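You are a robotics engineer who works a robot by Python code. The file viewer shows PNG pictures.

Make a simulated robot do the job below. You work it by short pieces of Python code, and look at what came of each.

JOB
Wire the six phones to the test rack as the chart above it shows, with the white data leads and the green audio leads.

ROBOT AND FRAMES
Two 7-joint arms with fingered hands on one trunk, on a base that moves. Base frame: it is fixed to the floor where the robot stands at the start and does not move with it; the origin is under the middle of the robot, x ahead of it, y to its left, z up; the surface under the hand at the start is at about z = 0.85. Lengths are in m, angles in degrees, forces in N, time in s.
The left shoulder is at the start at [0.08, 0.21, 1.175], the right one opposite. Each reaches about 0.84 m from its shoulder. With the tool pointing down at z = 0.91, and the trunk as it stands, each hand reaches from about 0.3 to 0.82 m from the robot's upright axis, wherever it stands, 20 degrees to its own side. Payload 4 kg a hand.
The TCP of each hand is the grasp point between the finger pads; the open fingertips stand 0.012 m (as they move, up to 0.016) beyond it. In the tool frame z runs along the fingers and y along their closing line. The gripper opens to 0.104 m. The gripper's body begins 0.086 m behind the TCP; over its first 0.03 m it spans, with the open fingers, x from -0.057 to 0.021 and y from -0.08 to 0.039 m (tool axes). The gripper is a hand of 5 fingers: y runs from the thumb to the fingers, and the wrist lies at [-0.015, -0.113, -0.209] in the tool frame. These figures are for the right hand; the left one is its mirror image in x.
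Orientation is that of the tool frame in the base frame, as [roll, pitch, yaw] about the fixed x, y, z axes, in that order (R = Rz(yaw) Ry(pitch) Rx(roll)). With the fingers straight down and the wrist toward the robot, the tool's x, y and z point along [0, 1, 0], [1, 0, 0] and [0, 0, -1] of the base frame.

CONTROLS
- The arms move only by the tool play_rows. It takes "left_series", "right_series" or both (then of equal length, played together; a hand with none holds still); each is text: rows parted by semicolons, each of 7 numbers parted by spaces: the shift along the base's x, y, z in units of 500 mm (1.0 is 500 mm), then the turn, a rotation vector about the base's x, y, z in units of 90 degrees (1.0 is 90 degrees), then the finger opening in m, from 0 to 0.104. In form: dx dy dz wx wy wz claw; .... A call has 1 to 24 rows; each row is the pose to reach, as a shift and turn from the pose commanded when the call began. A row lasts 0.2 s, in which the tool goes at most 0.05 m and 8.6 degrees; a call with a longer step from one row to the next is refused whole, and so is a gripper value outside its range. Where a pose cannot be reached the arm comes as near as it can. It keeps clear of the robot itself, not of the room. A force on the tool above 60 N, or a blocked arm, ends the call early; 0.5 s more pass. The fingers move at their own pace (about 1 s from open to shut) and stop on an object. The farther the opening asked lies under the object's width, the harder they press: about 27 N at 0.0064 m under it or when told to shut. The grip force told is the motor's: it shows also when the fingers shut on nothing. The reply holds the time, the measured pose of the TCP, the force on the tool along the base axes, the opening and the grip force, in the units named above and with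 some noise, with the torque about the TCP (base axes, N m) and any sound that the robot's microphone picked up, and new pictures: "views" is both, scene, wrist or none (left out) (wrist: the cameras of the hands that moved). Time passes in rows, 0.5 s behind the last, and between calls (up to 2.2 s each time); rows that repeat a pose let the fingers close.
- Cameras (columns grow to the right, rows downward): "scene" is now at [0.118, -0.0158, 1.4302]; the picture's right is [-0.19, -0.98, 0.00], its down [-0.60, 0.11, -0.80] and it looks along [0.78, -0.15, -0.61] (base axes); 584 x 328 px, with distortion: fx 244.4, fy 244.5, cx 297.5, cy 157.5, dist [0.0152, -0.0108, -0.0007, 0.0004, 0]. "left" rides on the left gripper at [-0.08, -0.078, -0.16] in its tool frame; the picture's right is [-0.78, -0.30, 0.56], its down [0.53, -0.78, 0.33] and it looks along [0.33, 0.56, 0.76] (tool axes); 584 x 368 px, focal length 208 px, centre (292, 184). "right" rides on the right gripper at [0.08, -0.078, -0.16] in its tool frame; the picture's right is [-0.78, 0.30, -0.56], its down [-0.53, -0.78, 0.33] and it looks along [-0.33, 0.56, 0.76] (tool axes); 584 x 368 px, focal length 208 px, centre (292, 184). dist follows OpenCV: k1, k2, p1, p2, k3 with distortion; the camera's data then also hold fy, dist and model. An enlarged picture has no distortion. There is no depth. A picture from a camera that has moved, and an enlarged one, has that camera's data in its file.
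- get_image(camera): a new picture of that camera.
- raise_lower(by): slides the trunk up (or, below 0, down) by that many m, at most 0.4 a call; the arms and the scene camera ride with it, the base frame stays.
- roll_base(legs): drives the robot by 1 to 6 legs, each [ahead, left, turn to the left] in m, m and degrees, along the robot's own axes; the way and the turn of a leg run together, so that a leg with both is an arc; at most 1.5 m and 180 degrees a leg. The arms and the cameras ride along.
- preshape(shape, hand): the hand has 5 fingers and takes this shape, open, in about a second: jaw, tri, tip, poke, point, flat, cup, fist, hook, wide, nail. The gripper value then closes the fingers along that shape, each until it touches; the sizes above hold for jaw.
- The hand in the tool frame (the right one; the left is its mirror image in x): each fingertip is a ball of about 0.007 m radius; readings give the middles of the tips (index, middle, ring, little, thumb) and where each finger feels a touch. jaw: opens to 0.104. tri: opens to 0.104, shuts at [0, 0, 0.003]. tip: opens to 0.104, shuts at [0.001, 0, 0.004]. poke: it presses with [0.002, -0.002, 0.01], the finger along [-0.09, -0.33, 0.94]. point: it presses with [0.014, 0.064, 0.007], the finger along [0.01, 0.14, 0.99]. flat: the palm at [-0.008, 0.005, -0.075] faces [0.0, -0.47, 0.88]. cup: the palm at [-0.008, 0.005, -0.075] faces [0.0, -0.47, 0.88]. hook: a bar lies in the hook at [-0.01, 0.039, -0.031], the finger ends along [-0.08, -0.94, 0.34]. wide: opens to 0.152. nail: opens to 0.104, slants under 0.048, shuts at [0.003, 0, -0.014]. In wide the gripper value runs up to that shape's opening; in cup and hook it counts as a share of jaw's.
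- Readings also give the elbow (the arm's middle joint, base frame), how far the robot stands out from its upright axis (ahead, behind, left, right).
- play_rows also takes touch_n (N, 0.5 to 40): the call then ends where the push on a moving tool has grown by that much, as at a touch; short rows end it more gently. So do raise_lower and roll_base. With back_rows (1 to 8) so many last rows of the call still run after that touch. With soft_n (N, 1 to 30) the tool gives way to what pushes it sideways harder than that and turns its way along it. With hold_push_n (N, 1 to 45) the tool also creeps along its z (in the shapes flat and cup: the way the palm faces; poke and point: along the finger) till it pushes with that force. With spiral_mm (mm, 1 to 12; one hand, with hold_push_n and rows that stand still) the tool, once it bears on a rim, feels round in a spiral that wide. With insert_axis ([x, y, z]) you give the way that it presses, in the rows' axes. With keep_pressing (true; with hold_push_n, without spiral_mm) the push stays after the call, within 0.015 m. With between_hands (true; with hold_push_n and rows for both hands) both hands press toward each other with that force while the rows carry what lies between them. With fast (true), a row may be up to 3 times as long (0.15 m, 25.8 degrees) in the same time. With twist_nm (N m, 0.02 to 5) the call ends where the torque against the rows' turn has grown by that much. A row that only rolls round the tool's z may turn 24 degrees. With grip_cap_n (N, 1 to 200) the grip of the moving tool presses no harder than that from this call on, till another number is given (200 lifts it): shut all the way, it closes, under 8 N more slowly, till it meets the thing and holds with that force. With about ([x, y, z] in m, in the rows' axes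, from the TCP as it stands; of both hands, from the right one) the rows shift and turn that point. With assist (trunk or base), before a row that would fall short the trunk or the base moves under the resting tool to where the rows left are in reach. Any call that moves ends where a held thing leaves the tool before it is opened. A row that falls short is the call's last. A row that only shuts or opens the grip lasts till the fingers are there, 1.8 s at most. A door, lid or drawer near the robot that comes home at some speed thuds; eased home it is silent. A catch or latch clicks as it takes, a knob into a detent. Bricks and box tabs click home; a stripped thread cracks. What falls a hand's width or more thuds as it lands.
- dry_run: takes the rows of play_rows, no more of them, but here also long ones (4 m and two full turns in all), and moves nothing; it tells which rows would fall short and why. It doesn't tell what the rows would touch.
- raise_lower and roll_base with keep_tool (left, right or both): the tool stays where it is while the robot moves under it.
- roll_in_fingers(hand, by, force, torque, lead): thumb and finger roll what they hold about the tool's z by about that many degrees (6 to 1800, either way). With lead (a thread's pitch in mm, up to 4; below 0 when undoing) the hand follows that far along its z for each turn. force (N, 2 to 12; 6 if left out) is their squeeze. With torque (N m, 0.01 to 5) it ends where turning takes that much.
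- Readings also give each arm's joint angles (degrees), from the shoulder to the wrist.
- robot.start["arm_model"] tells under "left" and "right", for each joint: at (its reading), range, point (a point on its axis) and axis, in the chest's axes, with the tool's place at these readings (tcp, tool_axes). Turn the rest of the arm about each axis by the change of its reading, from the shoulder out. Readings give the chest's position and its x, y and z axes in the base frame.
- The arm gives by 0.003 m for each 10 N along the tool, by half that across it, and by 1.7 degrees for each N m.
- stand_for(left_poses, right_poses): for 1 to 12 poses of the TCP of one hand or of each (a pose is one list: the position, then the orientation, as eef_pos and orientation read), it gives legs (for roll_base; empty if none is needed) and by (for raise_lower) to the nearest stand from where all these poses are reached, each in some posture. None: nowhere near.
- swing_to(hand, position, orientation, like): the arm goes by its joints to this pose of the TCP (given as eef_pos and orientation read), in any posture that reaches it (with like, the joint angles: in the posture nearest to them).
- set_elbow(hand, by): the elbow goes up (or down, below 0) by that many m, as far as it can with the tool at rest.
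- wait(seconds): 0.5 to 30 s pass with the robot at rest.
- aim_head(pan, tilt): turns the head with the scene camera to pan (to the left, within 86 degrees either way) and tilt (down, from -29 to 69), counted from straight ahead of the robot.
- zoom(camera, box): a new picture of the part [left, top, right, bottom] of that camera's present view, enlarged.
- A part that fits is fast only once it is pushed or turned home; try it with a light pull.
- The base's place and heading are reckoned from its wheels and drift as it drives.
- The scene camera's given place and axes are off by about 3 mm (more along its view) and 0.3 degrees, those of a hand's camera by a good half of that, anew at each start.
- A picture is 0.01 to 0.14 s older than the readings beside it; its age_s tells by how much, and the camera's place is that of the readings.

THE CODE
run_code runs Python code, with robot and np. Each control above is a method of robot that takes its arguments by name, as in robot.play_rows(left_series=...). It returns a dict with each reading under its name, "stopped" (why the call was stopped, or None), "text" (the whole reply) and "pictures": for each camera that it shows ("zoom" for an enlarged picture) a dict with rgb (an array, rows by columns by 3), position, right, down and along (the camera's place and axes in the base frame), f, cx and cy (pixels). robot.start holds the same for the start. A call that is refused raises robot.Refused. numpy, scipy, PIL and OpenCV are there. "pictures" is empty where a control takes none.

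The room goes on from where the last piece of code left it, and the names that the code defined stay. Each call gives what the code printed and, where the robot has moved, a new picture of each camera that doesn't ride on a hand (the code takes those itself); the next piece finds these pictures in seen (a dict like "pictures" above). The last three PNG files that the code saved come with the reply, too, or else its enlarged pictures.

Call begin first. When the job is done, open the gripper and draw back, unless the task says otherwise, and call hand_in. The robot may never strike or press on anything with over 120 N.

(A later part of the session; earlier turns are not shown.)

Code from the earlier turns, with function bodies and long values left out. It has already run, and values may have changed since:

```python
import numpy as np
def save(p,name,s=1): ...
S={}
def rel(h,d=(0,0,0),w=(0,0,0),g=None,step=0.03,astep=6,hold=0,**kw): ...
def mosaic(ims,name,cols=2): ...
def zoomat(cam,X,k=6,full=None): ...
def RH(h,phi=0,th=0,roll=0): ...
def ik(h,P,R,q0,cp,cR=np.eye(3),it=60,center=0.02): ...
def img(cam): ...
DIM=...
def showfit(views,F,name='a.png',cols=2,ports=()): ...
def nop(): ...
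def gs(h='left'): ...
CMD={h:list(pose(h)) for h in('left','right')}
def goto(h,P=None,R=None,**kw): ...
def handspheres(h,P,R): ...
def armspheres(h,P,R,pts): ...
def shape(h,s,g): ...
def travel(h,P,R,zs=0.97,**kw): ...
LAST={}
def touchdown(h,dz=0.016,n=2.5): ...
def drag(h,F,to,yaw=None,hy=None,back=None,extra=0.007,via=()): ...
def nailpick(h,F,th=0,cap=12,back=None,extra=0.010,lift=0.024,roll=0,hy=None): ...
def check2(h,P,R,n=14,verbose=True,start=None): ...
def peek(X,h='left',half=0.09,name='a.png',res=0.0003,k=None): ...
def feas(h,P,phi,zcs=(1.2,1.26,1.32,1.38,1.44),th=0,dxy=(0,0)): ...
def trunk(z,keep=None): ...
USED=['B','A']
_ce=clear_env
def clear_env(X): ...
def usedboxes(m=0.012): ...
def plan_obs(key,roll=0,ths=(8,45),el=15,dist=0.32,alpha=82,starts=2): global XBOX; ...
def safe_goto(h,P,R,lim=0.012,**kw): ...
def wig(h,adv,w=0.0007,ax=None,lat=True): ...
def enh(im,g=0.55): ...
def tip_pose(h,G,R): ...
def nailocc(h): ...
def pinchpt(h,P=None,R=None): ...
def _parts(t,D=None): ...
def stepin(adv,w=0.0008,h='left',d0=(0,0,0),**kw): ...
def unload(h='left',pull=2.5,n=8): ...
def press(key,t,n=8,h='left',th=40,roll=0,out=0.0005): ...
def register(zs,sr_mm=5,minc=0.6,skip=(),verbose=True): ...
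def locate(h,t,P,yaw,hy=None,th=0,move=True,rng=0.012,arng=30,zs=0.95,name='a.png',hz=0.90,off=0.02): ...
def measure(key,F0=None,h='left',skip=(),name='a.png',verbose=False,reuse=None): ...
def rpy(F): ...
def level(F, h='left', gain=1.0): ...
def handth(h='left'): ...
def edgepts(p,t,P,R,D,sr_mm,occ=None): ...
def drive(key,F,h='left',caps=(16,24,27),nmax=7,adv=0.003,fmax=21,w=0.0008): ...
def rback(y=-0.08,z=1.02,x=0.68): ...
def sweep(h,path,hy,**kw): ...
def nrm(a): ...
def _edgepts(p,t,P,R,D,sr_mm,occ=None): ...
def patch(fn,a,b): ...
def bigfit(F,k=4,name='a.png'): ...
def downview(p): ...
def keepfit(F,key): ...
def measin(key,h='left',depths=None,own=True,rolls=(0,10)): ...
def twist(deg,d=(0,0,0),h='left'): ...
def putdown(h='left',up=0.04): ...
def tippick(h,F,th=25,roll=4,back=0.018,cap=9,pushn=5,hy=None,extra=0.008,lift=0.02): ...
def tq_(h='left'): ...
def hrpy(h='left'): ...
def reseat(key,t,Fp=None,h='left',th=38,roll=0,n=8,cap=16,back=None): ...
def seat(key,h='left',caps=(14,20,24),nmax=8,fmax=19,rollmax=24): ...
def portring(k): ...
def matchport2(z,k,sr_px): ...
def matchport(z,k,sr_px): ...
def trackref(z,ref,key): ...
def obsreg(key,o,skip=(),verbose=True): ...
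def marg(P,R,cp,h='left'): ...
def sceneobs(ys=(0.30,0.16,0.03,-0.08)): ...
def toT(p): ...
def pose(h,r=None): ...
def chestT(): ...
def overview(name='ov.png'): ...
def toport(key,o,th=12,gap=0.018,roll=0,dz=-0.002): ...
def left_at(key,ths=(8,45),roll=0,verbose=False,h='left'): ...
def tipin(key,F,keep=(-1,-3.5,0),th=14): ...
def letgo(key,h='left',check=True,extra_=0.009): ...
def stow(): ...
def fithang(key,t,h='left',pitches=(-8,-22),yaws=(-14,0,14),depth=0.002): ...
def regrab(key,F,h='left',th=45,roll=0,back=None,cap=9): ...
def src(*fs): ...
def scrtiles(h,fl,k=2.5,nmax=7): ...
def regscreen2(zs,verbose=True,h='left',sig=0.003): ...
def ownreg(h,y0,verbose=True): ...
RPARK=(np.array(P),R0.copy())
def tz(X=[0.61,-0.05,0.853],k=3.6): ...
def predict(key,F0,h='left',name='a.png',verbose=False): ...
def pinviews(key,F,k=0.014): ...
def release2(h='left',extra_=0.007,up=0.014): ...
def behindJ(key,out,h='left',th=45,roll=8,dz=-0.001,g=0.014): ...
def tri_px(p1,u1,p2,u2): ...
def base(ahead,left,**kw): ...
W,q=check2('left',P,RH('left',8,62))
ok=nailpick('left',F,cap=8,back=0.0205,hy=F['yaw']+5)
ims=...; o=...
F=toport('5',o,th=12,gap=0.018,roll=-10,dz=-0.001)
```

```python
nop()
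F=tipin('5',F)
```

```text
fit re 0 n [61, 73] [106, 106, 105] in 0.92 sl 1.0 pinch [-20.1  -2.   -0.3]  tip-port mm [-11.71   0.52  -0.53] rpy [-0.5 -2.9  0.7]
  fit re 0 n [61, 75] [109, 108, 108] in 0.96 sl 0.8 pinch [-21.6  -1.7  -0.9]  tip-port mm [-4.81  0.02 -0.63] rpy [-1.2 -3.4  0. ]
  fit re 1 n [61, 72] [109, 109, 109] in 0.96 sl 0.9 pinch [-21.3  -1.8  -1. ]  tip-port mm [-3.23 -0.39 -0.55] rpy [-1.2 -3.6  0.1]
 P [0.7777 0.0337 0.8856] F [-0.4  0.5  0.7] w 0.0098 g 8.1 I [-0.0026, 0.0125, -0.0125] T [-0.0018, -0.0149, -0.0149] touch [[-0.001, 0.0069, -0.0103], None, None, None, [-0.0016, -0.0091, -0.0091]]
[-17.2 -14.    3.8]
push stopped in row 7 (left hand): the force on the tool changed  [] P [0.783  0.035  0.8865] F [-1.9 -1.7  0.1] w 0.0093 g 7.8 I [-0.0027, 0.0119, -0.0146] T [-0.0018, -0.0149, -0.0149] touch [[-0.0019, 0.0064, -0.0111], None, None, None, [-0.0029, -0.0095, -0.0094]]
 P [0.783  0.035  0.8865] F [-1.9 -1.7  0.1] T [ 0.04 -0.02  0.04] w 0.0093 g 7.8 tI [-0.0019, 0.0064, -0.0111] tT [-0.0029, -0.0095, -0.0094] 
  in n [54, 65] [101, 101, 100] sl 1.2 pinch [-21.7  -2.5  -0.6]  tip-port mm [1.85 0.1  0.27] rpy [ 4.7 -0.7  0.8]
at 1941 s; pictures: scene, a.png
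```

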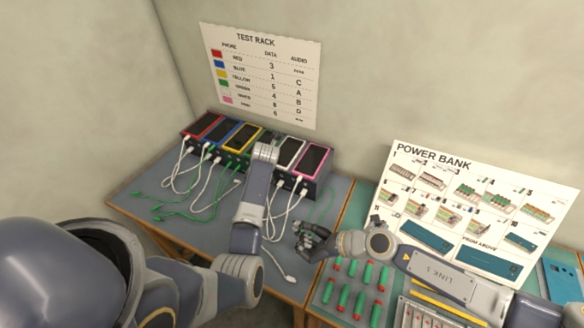

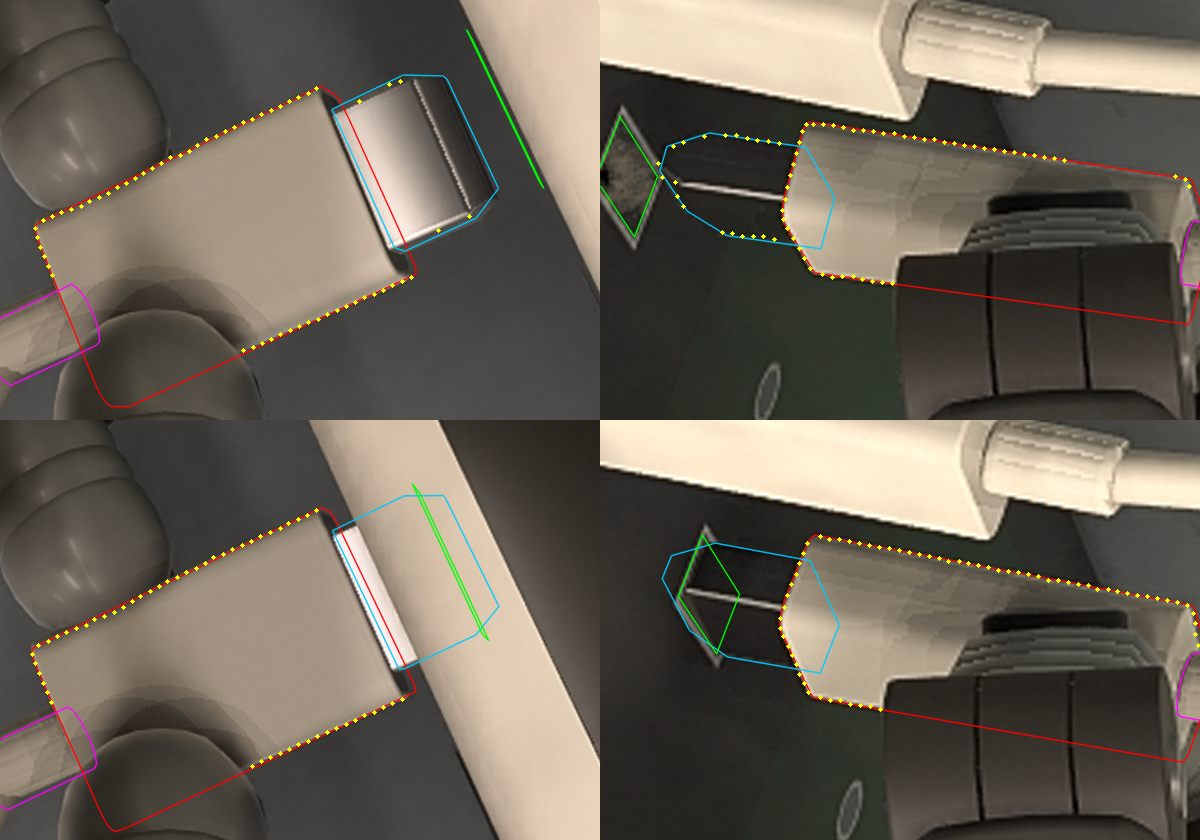

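```python
nop()
twist(-5.5,(0.001,-0.0004,0))
sn=seat('5',caps=(15,23,27),rollmax=28,fmax=20)
```

```text
twist F [-4.1 -0.4 -0.2] 
  F [-6.   0.2 -0.9] g 15.1 T [-0.0009, -0.014, -0.0151]  
  in n [44, 67] [89, 88, 88] sl 1.3 pinch [-20.   -0.8   0.4]  tip-port mm [3.46 0.15 0.25] rpy [ 0.2 -1.   1.5]
  F [-8.7 -0.3  1. ] g 22.5 T [-0.0009, -0.0141, -0.0143]  
  in n [38, 66] [79, 76, 74] sl 1.6 pinch [-20.2  -1.    0.1]  tip-port mm [ 4.42 -0.03  0.3 ] rpy [ 1.7 -1.1  1.5]
   >> ['heard: snap']
  F [-7.8 -1.7  0.2] g 27.3 T [-0.0009, -0.0141, -0.0143] snap 
  in n [23, 67] [74] sl 1.4 pinch [-20.4  -0.6  -0. ]  tip-port mm [ 7.87 -0.59  0.48] rpy [ 2.8 -0.8  0.9]
 P [0.7906 0.0331 0.8873] F [-7.8 -1.7  0.2] w 0.0057 g 27.3 I [-0.003, 0.0102, -0.0139] T [-0.0009, -0.0141, -0.0143] touch [[-0.003, 0.0044, -0.011], None, None, None, [-0.0021, -0.0089, -0.0078]]
snap True [-22.7 -13.7   5.3]
at 1947 s; pictures: scene, a.png
```

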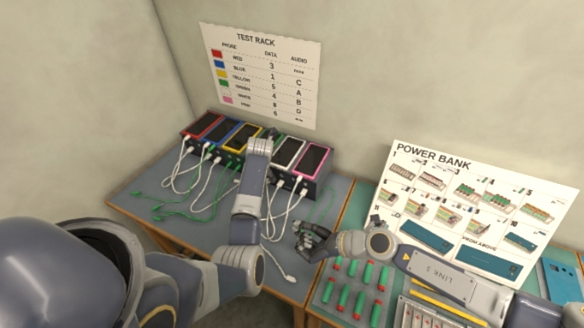

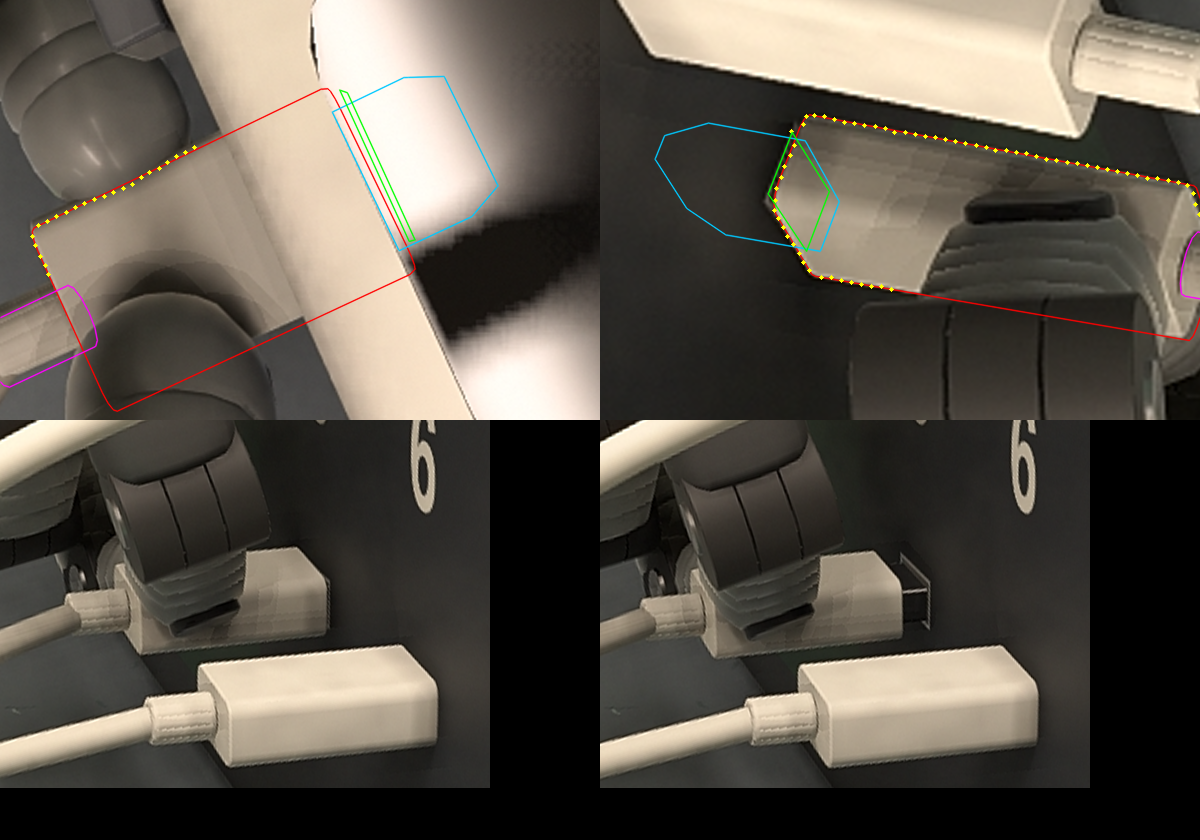

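```python
nop()
r=stepin(0.002,w=0.0005,d0=(0,-0.0005,0))
Fp=letgo('5')
stow();overview();print(USED)
```

```text
F [-9.1 -0.3  1. ] g 26.7 T [-0.0009, -0.0141, -0.0143]  
  inport 5: face-port mm [-0.   -0.02  0.08] rpy [ 1.6 -1.3  0.1] n [95, 97] [171, 170, 170] off [-1.3 -4.5 -0.8]
['B', 'A', '1', '3', 'redC', '4', 'blueC', '8', 'pinkC', '6', 'blueJ', '5']
at 1959 s; pictures: scene, a.png, ov.png
```

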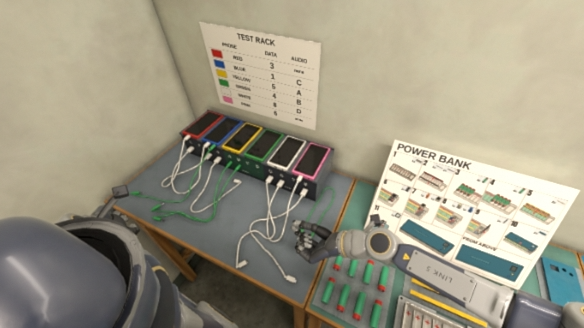

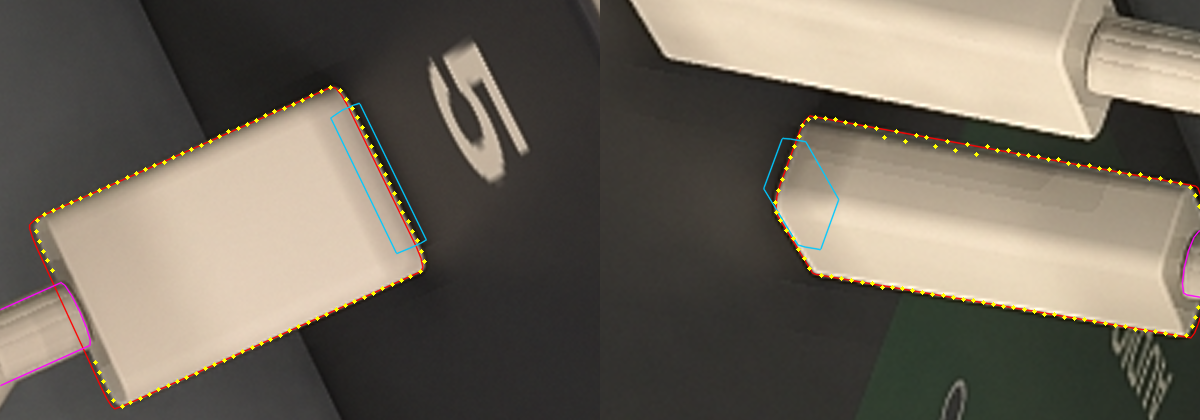

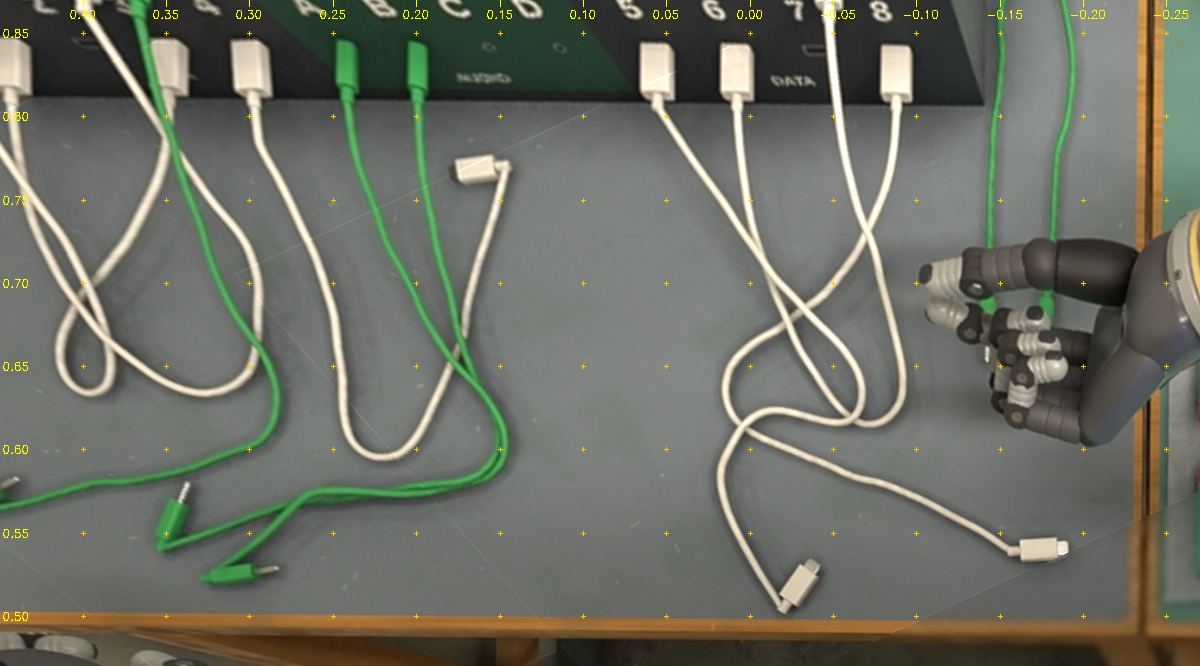

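```python
nop()
safe_goto('right',CMD['right'][0]+[-0.03,-0.10,0.06],CMD['right'][1])
rel('left',g=0.008,grip_cap_n=4);shape('left','tip',0.001)
R=RH('left',25,8,12)
travel('left',[0.725,0.11,0.90],R,zs=0.97)
goto('left',[0.73,0.12,0.873],R,step=0.01)
goto('left',[0.732,0.15,0.873],R,step=0.006,hold=1);gs()
z=zoomat('left',[0.745,0.16,0.855],3);im=peek([0.745,0.16],name=None,half=0.045)
mosaic([z['rgb'],zoomat('right',[0.745,0.16,0.87],6)['rgb']],'a.png');save(im,'b.png')
```

```text
P [0.7324 0.1491 0.8726] F [0.2 0.7 0.4] w 0.0 g 4.0 I [-0.0015, 0.0031, 0.0047] T [-0.0002, -0.0077, 0.003] touch [None, None, None, None, None]
at 1973 s; pictures: scene, a.png, b.png
```

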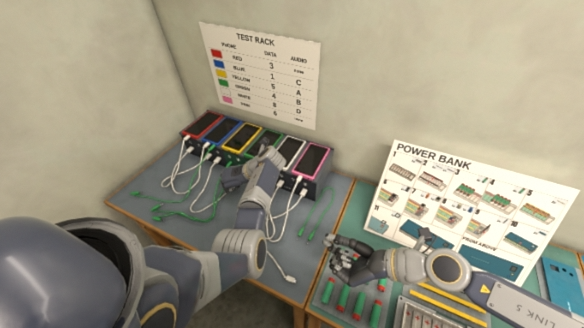

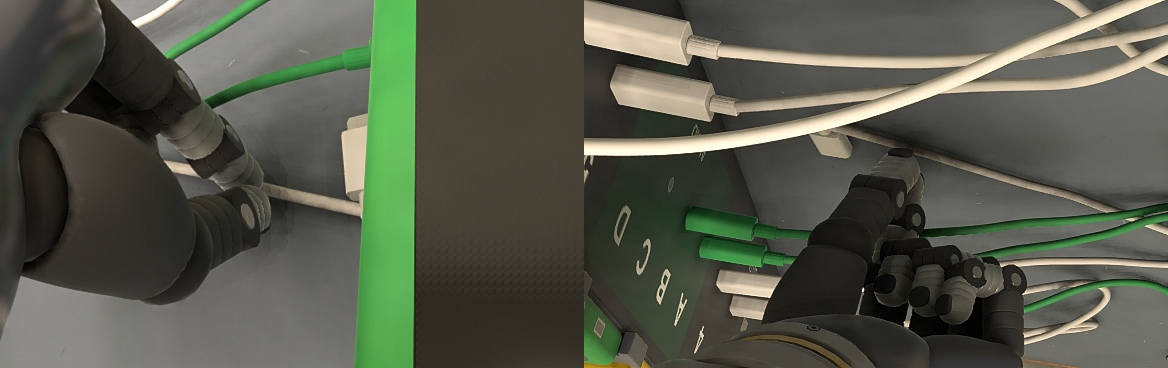

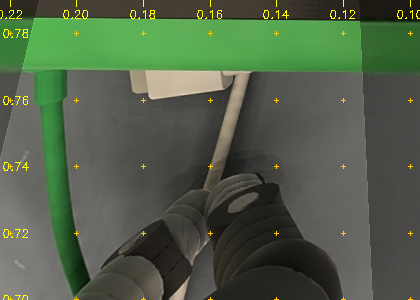

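```python
nop()
goto('left',[0.730,0.180,0.873],R,step=0.005,hold=1);gs()
z=touchdown('left',dz=0.016);print(z)
ims=[zoomat('left',[0.745,0.16,0.855],3)['rgb']]
if z<0.8665:
    zc=CMD['left'][0][2]+0.0002
    for p in((0.728,0.15),(0.715,0.12),(0.675,0.095)):
        goto('left',np.r_[p,zc],step=0.006);ims.append(zoomat('left',np.r_[p,0.855]+[0.02,0,0],2.2)['rgb'])
    gs();rel('left',(0.003,0.003,0.002));rel('left',(0,0,0.04),step=0.02)
    stow();overview()
mosaic(ims,'a.png')
```

```text
P [0.7297 0.1784 0.8731] F [ 0.  -0.7 -0.1] w 0.0 g 4.0 I [-0.002, 0.0004, 0.0027] T [0.0002, -0.0091, 0.0026] touch [None, None, None, None, None]
0.863
 P [0.6734 0.0943 0.8638] F [ 0.6 -0.8  1.1] w 0.0 g 4.5 I [-0.0019, 0.0021, 0.0033] T [0.0003, -0.0081, 0.0034] touch [None, None, None, None, None]
at 1990 s; pictures: scene, ov.png, a.png
```

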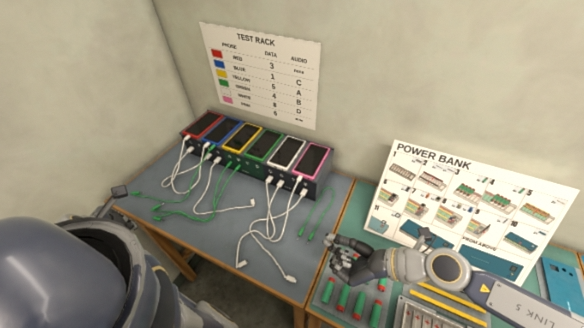

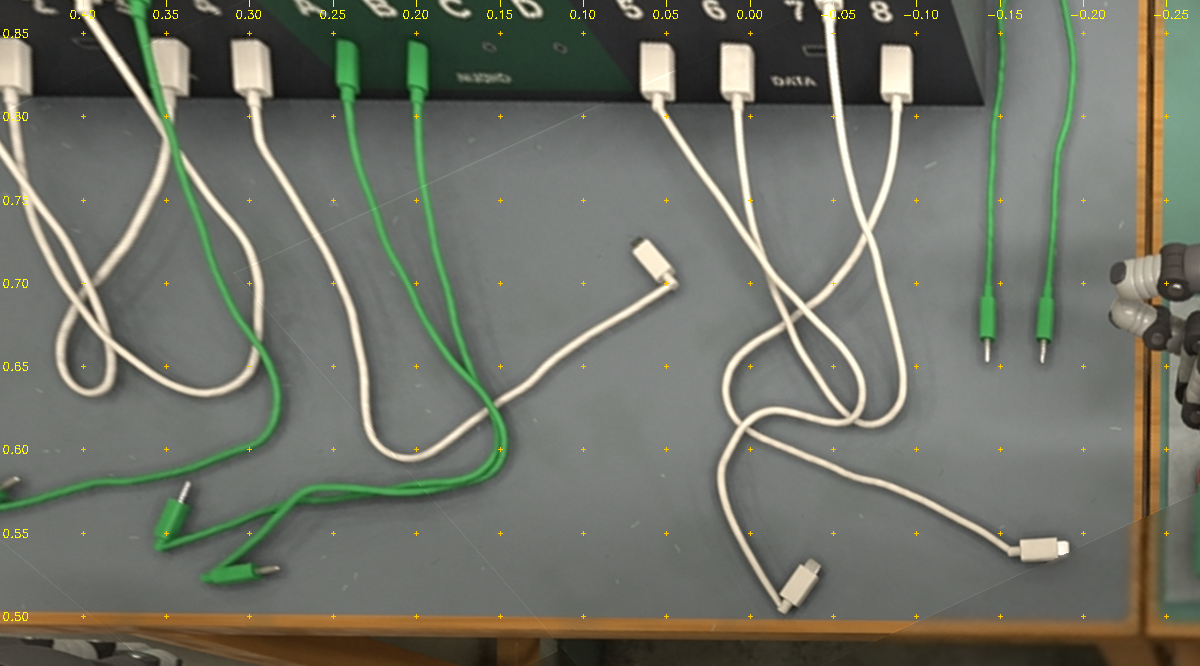

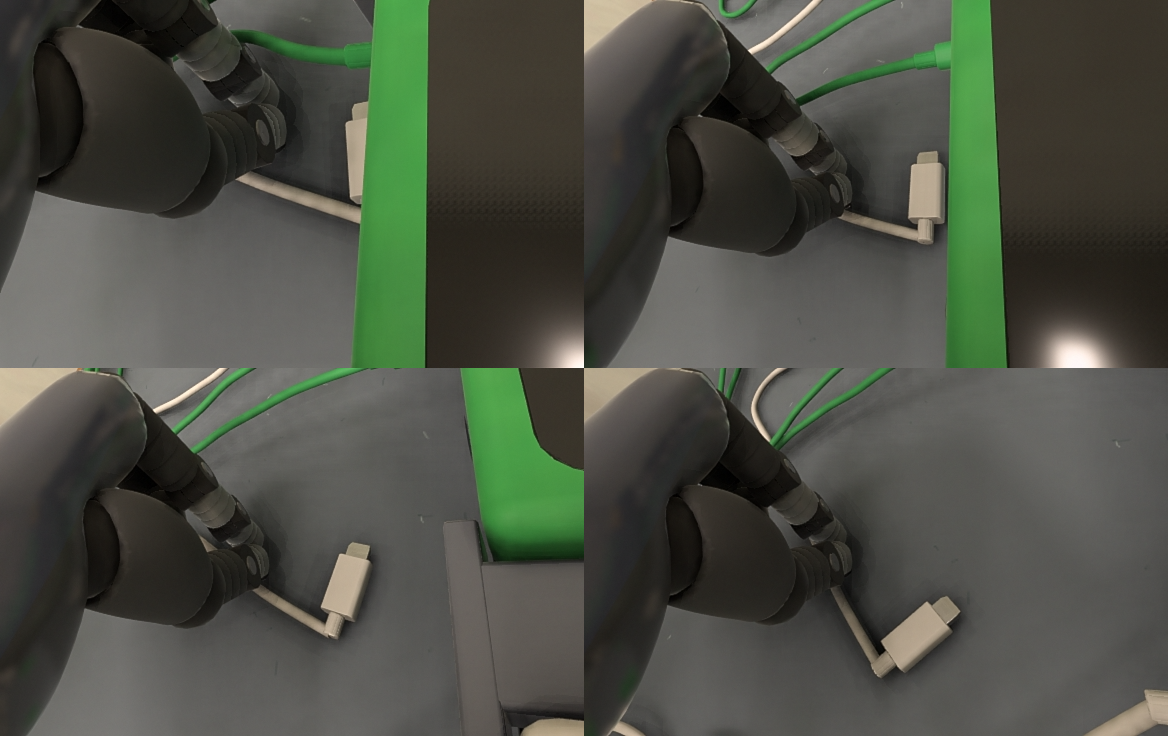

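```python
nop()
shape('left','nail',0.021)
F=locate('left','C',[0.721,0.067],40,hy=26,zs=0.96)
ok=nailpick('left',F,cap=8,back=0.012,hy=F['yaw']-13,extra=0.008)
ims=LAST['loc']+LAST['pk']
if ok:
    for P,hy in(([0.65,0.07,0.875],0),([0.58,0.065,0.872],-40),([0.545,0.075,0.866],-75)):
        safe_goto('left',P,RH('left',hy,0),step=0.012,hold=1,lim=-0.02)
    ims.append(zoomat('left',pinchpt('left'),1.8)['rgb'])
mosaic(ims,'a.png')
```

```text
loc [0.7206 0.0687 0.8529] 40.6 [69, 68, 39, 29, 68] [ 0.5 -0.3 40.6]
 P [0.7081 0.0592 0.8444] F [ 0.4 -0.2  1.5] w 0.0207 g 0.0 I [-0.003, 0.0182, -0.0141] T [-0.003, -0.0183, -0.0162] touch [[-0.0071, 0.0122, -0.007], None, None, None, None]
 P [0.7085 0.0591 0.844 ] F [-0.5  0.1  2.8] w 0.0083 g 5.1 I [-0.0041, 0.0105, -0.0136] T [-0.0022, -0.0131, -0.0161] touch [[-0.0042, 0.0079, -0.0096], None, None, None, [-0.0005, -0.0079, -0.0118]]
 P [0.7078 0.0602 0.8645] F [-0.4 -0.3  0.4] w 0.0075 g 4.7 I [-0.0025, 0.01, -0.0137] T [-0.0035, -0.0134, -0.0153] touch [[-0.0036, 0.0053, -0.0111], None, None, None, [-0.0011, -0.0079, -0.0086]]
 P [0.7078 0.06   0.8646] F [0.2 0.  0.1] w 0.0059 g 8.4 I [-0.0039, 0.0089, -0.0132] T [-0.0035, -0.0134, -0.0153] touch [[-0.0035, 0.0041, -0.0097], None, None, None, [-0.0016, -0.0082, -0.0085]]
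at 2011 s; pictures: scene, a.png
```

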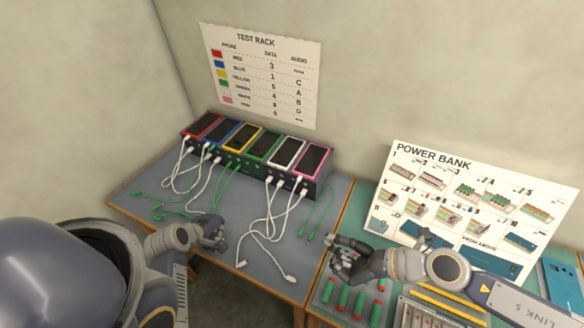

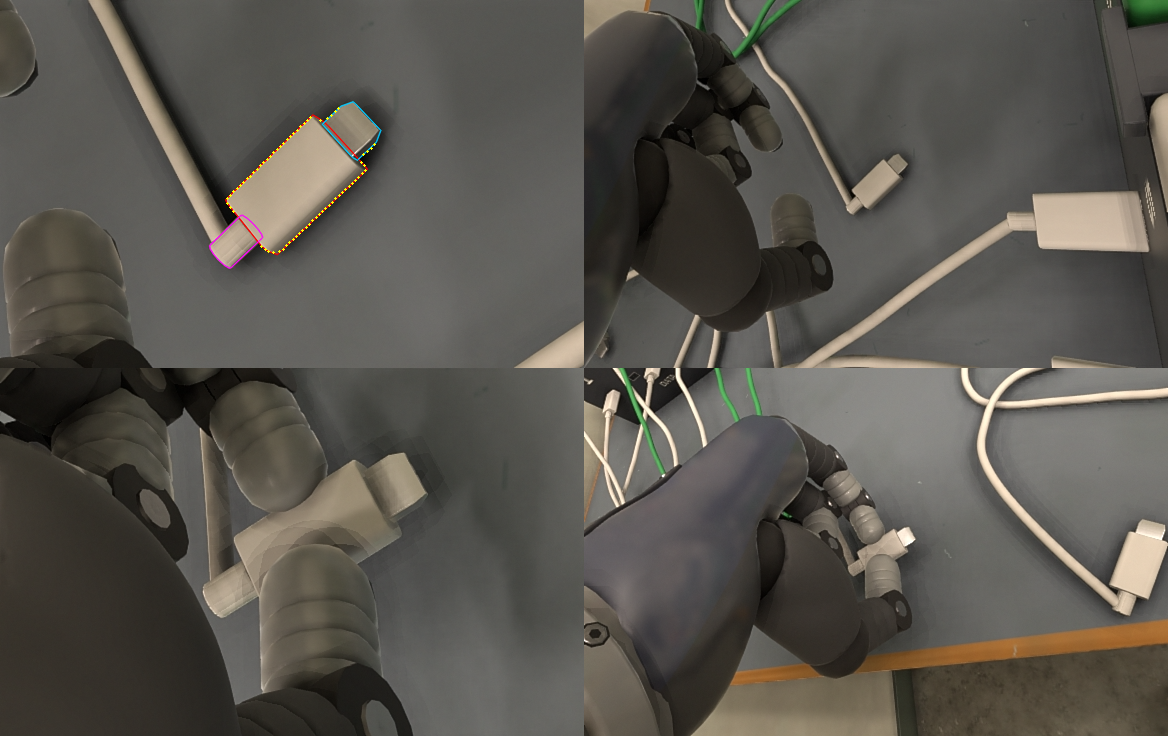

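```python
nop()
safe_goto('left',[0.535,0.075,0.864],RH('left',-112,0),step=0.012,hold=1,lim=-0.02)
putdown()
safe_goto('left',[0.53,0.10,0.96],RH('left',-70,0))
feas('left',[0.56,0.45,0.86],-60,zcs=(1.25,1.33,1.4))
safe_goto('left',[0.54,0.44,0.95],RH('left',-50,0))
im=peek([0.57,0.44],name='a.png',half=0.06)
overview()
```

```text
down z 0.8464
left [0.56, 0.45, 0.86] -60 1.25: m20 c0.057 | 1.33: - | 1.4: -
at 2024 s; pictures: scene, a.png, ov.png
```

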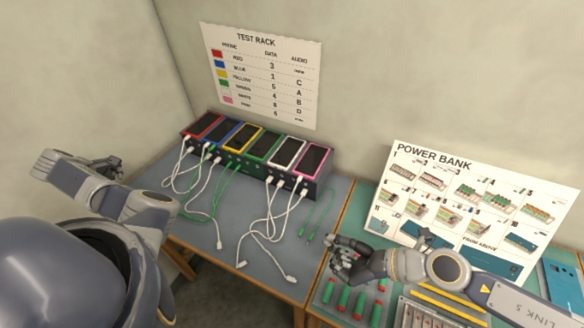

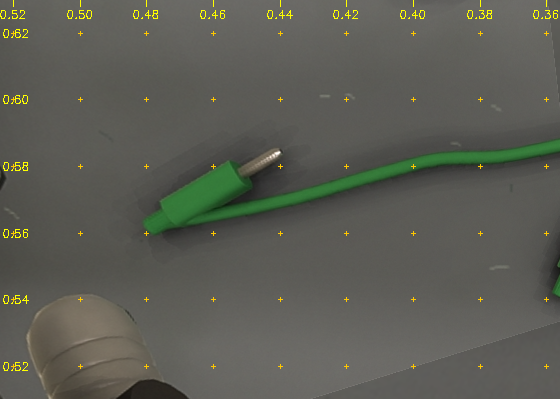

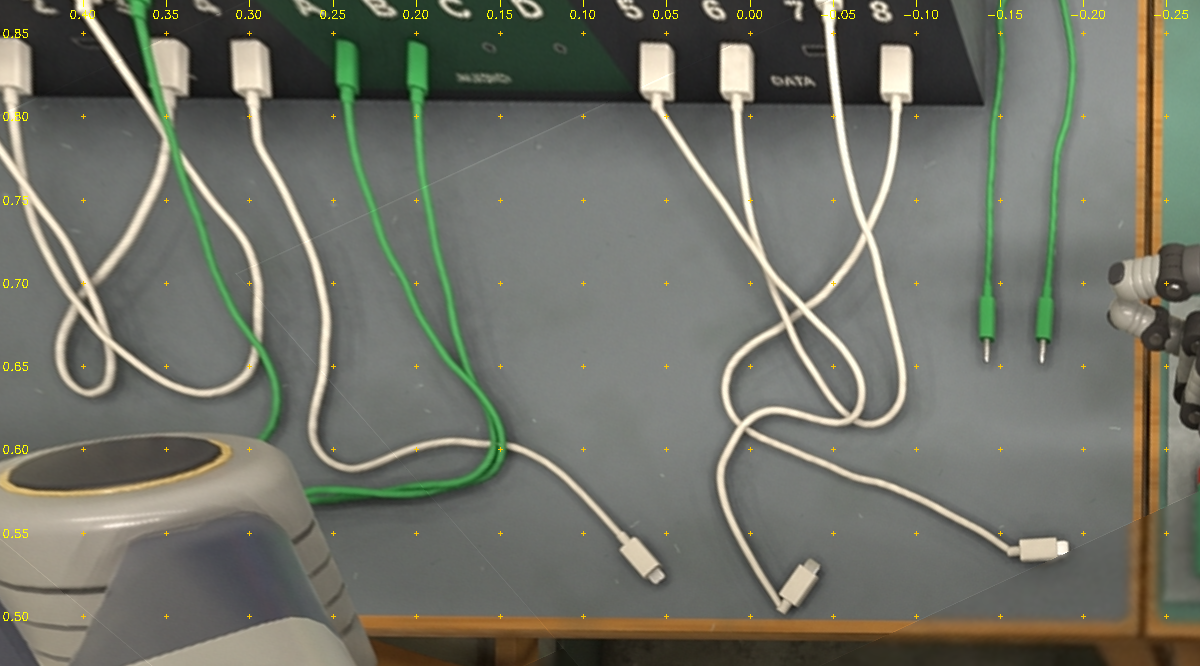

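```python
nop()
trunk(1.23,keep='both')
feas('left',[0.59,0.415,0.86],-30,zcs=(1.23,));feas('left',[0.56,0.46,0.86],-30,zcs=(1.23,))
sweep('left',[(0.598,0.418),(0.565,0.425),(0.53,0.445)],-20,zs=0.91)
rel('left',(0,0,0.03))
im=peek([0.56,0.44],name='a.png',half=0.06)
```

```text
left [0.59, 0.415, 0.86] -30 1.23: m49 c0.065
left [0.56, 0.46, 0.86] -30 1.23: m37 c0.060
touch z 0.8627
 P [0.5294 0.4457 0.8635] F [ 0.6 -0.1  0.8] w 0.0001 g 4.7 I [-0.0031, 0.0018, 0.0039] T [0.0016, -0.0088, 0.0041] touch [None, None, None, None, None]
at 2042 s; pictures: scene, a.png
```

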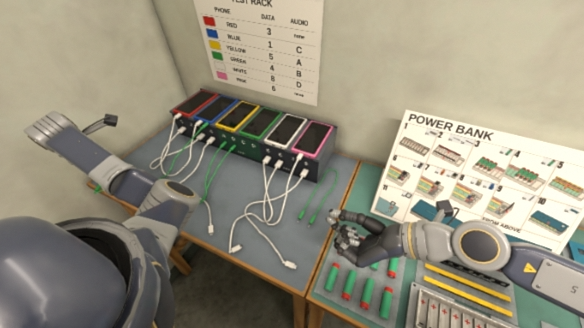

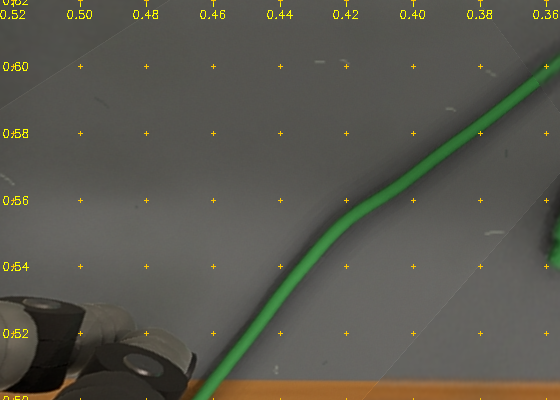

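```python
nop()
safe_goto('left',[0.46,0.47,0.96],RH('left',-30,0))
f=img('left');z=zoomat('left',[0.49,0.47,0.85],2.5,f)
mosaic([f['rgb'],z['rgb'],zoomat('right',[0.49,0.47,0.85],6)['rgb']],'a.png');im=peek([0.51,0.46],name='b.png',half=0.06)
```

```text
at 2046 s; pictures: scene, a.png, b.png
```

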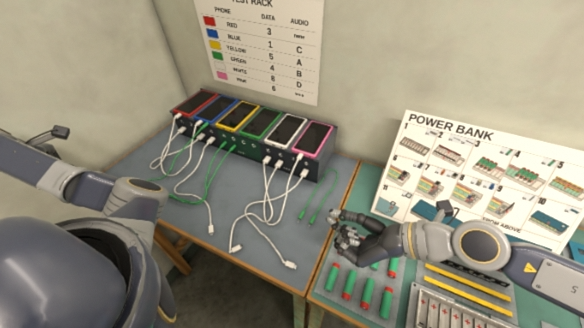

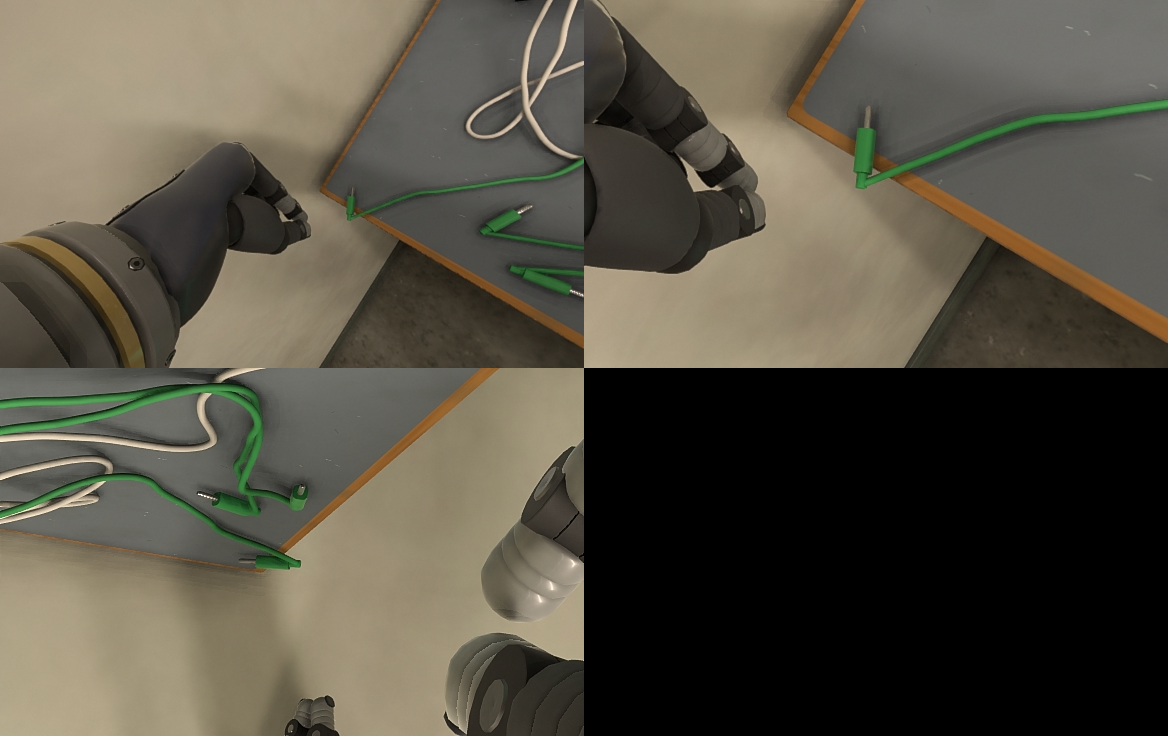

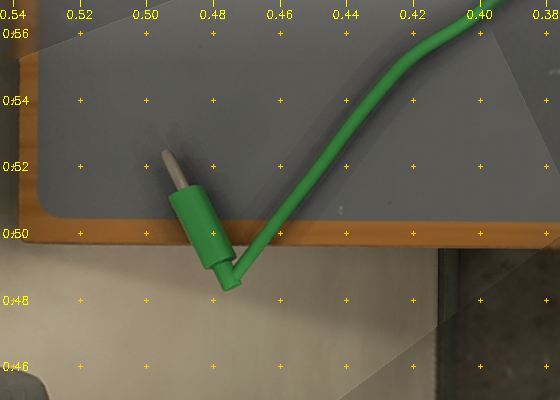

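```python
nop()
rel('left',g=0.017,grip_cap_n=4)
F=locate('left','J',[0.513,0.488],24,hy=24,zs=0.93)
ims=list(LAST['loc'])
ok=drag('left',F,[0.585,0.478],yaw=28,back=0.007,extra=0.007)
if ok:
    shape('left','nail',0.019)
    F=locate('left','J',[0.585,0.478],25,hy=20,zs=0.9,rng=0.016,arng=50)
mosaic(ims+LAST['loc'],'a.png')
```

```text
loc [0.5208 0.4824 0.8806] 18.6 [60, 61, 54, 56, 55] [  0.7 -20.   18.6]
touch z 0.8633
 P [0.5128 0.4791 0.863 ] F [-0.5 -0.2 -0.7] w 0.0112 g 2.1 I [-0.0012, 0.0102, 0.0023] T [0.0003, -0.0103, 0.0024] touch [None, None, None, None, None]
STOP stopped in row 3 (left hand): the held thing left the tool; the commanded pose is now the measured one
 P [0.5206 0.4802 0.8618] F [-0.6 -0.2  1.8] w 0.0077 g 0.0 I [-0.0013, 0.0111, 0.0038] T [-0.0004, -0.0121, 0.0037] touch [[-0.0041, 0.0139, 0.0133], None, None, None, None]
loc [0.5701 0.472  0.854 ] 5.0 [0, 0, 0, 0, 0] [0. 0. 5.]
at 2063 s; pictures: scene, a.png
```

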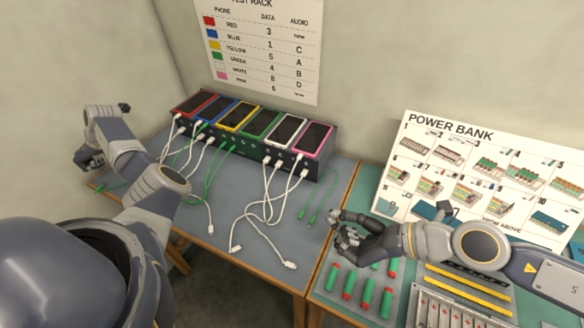

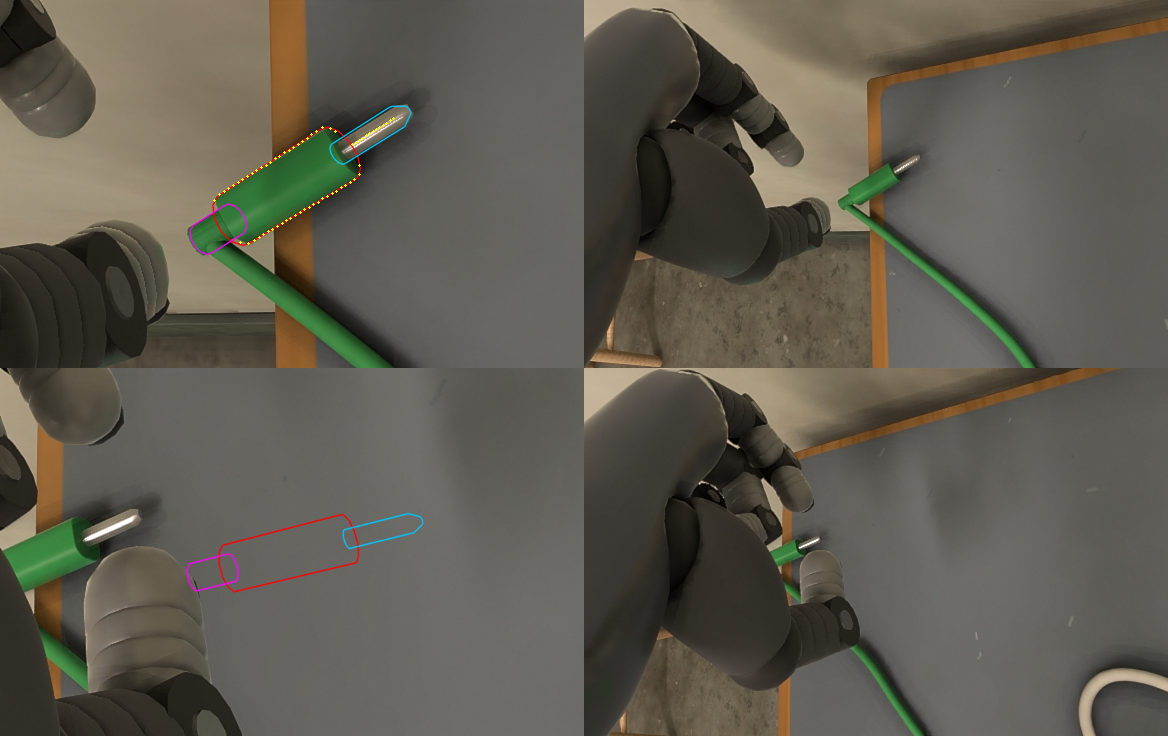

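```python
nop()
DIM['J']['rc']=0.002
shape('left','tip',0.016)
F=locate('left','J',[0.513,0.488],24,hy=24,zs=0.9)
ims=list(LAST['loc'])
if abs(F['P'][2]-0.854)<0.002:
    ok=drag('left',F,[0.585,0.478],yaw=28,back=0.008,extra=0.007)
    shape('left','nail',0.019)
    F=locate('left','J',[0.585,0.478],25,hy=20,zs=0.9,rng=0.016,arng=50)
mosaic(ims+LAST['loc'],'a.png')
```

```text
loc [0.5128 0.4798 0.854 ] 11.6 [66, 50, 50, 50, 66] [ 1.2 -5.5 11.6]
touch z 0.8625
STOP stopped in row 2 (left hand): the held thing left the tool; the commanded pose is now the measured one
 P [0.5052 0.4766 0.8613] F [-0.3 -0.2 -0.1] w 0.0167 g 2.9 I [-0.0013, 0.0121, 0.0028] T [-0.0011, -0.0122, 0.0018] touch [None, None, None, None, None]
   >> ['left hand out of reach, approached as far as the arm can: row 10 (row 10: joint 4 at its end (1 is at the shoulder); short by 0.006 m and 1.0 degrees)']
 P [0.5707 0.4747 0.8611] F [1.4 0.3 0.7] w 0.0087 g 0.0 I [-0.0013, 0.0106, 0.0043] T [-0.0003, -0.0128, 0.0033] touch [[-0.0045, 0.0114, 0.0119], None, None, None, None]
loc [0.5727 0.4676 0.854 ] 11.0 [0, 0, 0, 0, 0] [ 0.  0. 11.]
at 2079 s; pictures: scene, a.png
```

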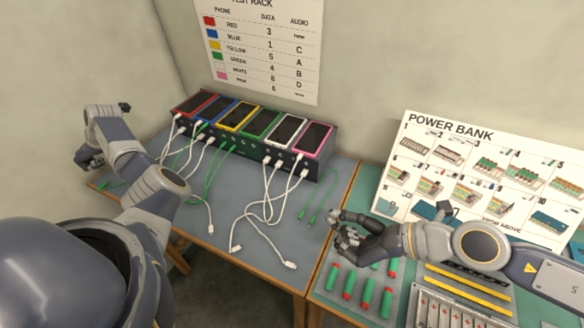

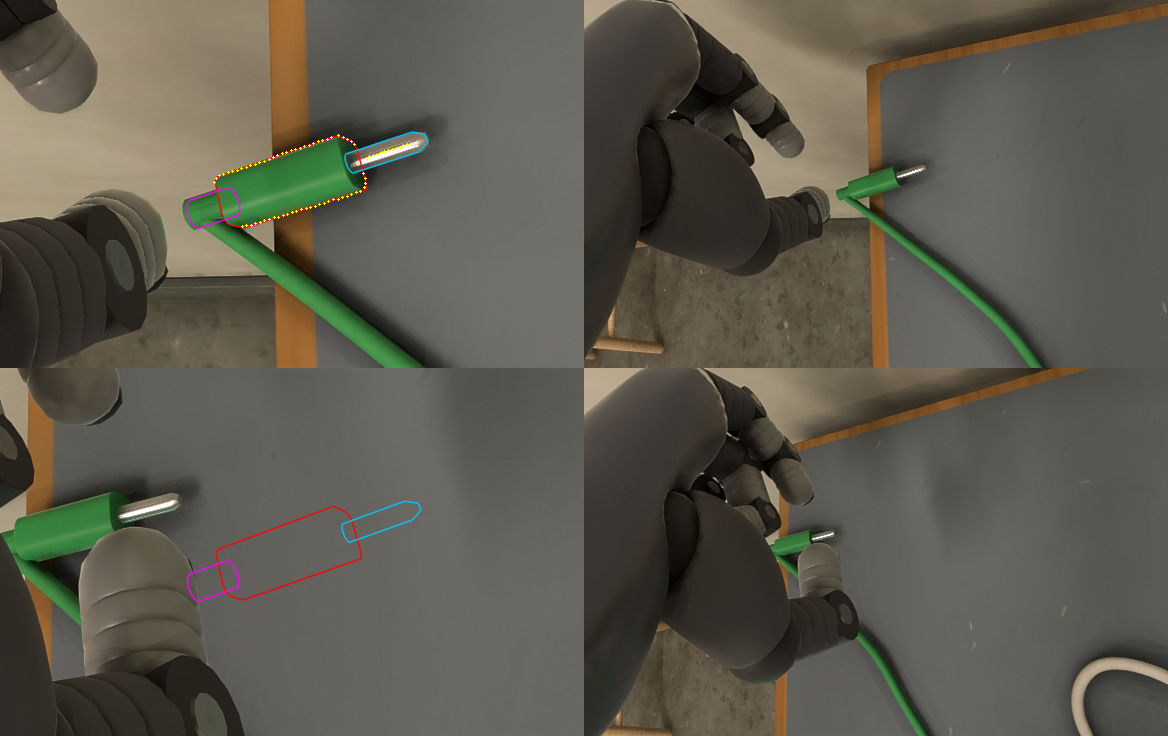

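```python
nop()
rel('left',(-0.02,-0.02,0.05))
safe_goto('right',[0.56,-0.36,1.08],RPARK[1])
base(0,0.15,keep_tool='left')
trunk(1.28,keep='both')
sweep('left',[(0.512,0.432),(0.545,0.432),(0.578,0.43)],-60,zs=0.91)
rel('left',(-0.03,0.03,0.01));safe_goto('left',CMD['left'][0],RH('left',-10,0))
im=peek([0.57,0.46],name='a.png',half=0.06)
```

```text
base None [0.1482, -0.2442, -18.3] [ 0.2193 -0.1844  1.2296]
touch z 0.8637
 P [0.5779 0.4315 0.8638] F [-0.9 -0.3  1.2] w 0.0 g 4.3 I [0.0, 0.005, 0.0034] T [0.0023, -0.0047, 0.0048] touch [None, None, None, None, None]
at 2108 s; pictures: scene, a.png
```

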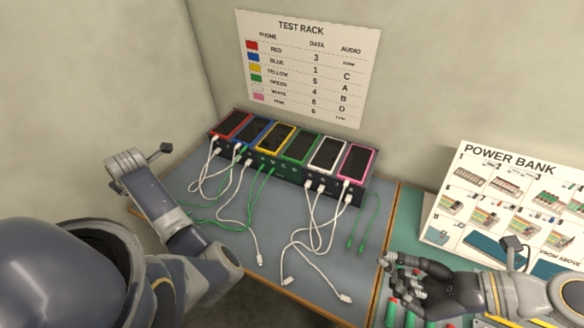

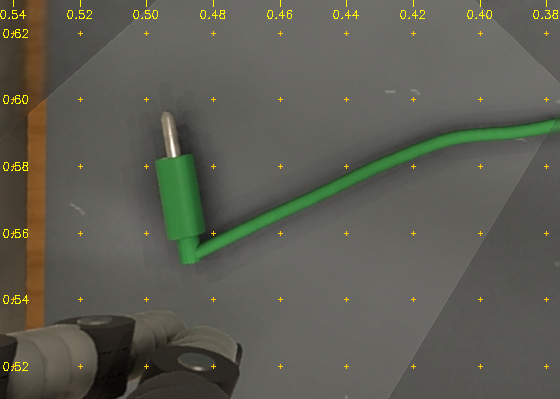

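```python
nop()
shape('left','nail',0.019)
F=locate('left','J',[0.583,0.492],8,hy=10,zs=0.9)
ims=list(LAST['loc'])
W,q=check2('left',[0.568,0.49,0.845],RH('left',12,0))
if abs(F['P'][2]-0.854)<0.002 and W[0]<0.002:
    ok=nailpick('left',F,cap=7,back=0.015,hy=F['yaw']+3,extra=0.009);ims+=LAST['pk']
    if ok:
        for P,hy in(([0.58,0.44,0.95],5),([0.63,0.28,1.0],0),([0.69,0.14,0.97],0)):
            safe_goto('left',P,RH('left',hy,8),step=0.018,lim=-0.02)
        gs();ims.append(zoomat('left',pinchpt('left'),4)['rgb'])
        trunk(1.33,keep='both')
        o=plan_obs('C',roll=(0,10),ths=(12,),el=20,dist=0.30,alpha=82,starts=4)
mosaic(ims,'a.png')
```

```text
Traceback (most recent call last):
  File "code354", line 3, in <module>
    F=locate('left','J',[0.583,0.492],8,hy=10,zs=0.9)
  File "code162", line 6, in locate
    travel(h,G,RH(h,hy,th),zs=zs)
    ~~~~~~^^^^^^^^^^^^^^^^^^^^^^^
  File "code52", line 24, in travel
    return safe_goto(h,P,R,**kw)
  File "code125", line 10, in safe_goto
    if e>0.004 or c<min(lim,c0-0.002) or o<min(0.012,o0-0.002): raise Halt(f'check at {s:.2f}: err {e:.4f} env {c:.3f} other {o:.3f}')
                                                                ^^^^^^^^^^^^^^^^^^^^^^^^^^^^^^^^^^^^^^^^^^^^^^^^^^^^^^^^^^^^^^^^^^^^^^
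Halt: check at 1.00: err 0.0000 env 0.011 other 0.247
at 2114 s; pictures: scene
```

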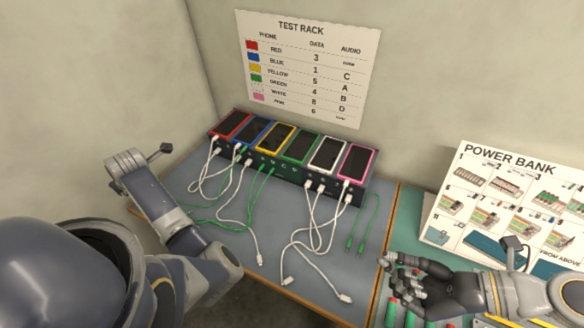

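```python
nop();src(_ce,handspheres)
for hy in(10,20,0,-5):
    P=np.array([0.568,0.49,0.845]);R=RH('left',hy,0);q,e,m,pts=ik('left',P,R,S['left_joint angles'],*chestT());sp=armspheres('left',P,R,pts);c=clear_env(sp[0]+[0,0,0.05])-sp[1];i=c.argmin();print(hy,round(e,4),round(m),i,sp[0][i].round(3),sp[1][i],c[i].round(3))
save(img('left')['rgb'],'a.png')
```

```text
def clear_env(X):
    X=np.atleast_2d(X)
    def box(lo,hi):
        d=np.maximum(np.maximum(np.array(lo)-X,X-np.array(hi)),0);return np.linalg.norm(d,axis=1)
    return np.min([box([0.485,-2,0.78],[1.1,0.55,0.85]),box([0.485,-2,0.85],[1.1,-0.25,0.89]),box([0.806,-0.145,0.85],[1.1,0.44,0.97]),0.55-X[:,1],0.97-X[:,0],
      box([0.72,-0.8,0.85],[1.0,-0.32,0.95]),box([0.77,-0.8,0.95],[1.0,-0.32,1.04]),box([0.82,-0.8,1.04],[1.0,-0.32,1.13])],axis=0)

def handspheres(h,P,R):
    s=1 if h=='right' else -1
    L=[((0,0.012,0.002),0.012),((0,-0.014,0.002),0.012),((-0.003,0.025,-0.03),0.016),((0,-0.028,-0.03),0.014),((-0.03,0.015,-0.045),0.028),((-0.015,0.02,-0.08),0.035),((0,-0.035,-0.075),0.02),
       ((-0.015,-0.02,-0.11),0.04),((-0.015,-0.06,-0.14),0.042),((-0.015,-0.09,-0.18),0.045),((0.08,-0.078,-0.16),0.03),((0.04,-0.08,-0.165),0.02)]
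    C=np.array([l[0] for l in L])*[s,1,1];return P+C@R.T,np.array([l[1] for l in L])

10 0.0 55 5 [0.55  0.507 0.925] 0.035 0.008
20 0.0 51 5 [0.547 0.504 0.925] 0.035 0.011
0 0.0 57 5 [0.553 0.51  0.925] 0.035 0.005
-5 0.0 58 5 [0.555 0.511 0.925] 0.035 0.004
at 2114 s; pictures: a.png
```

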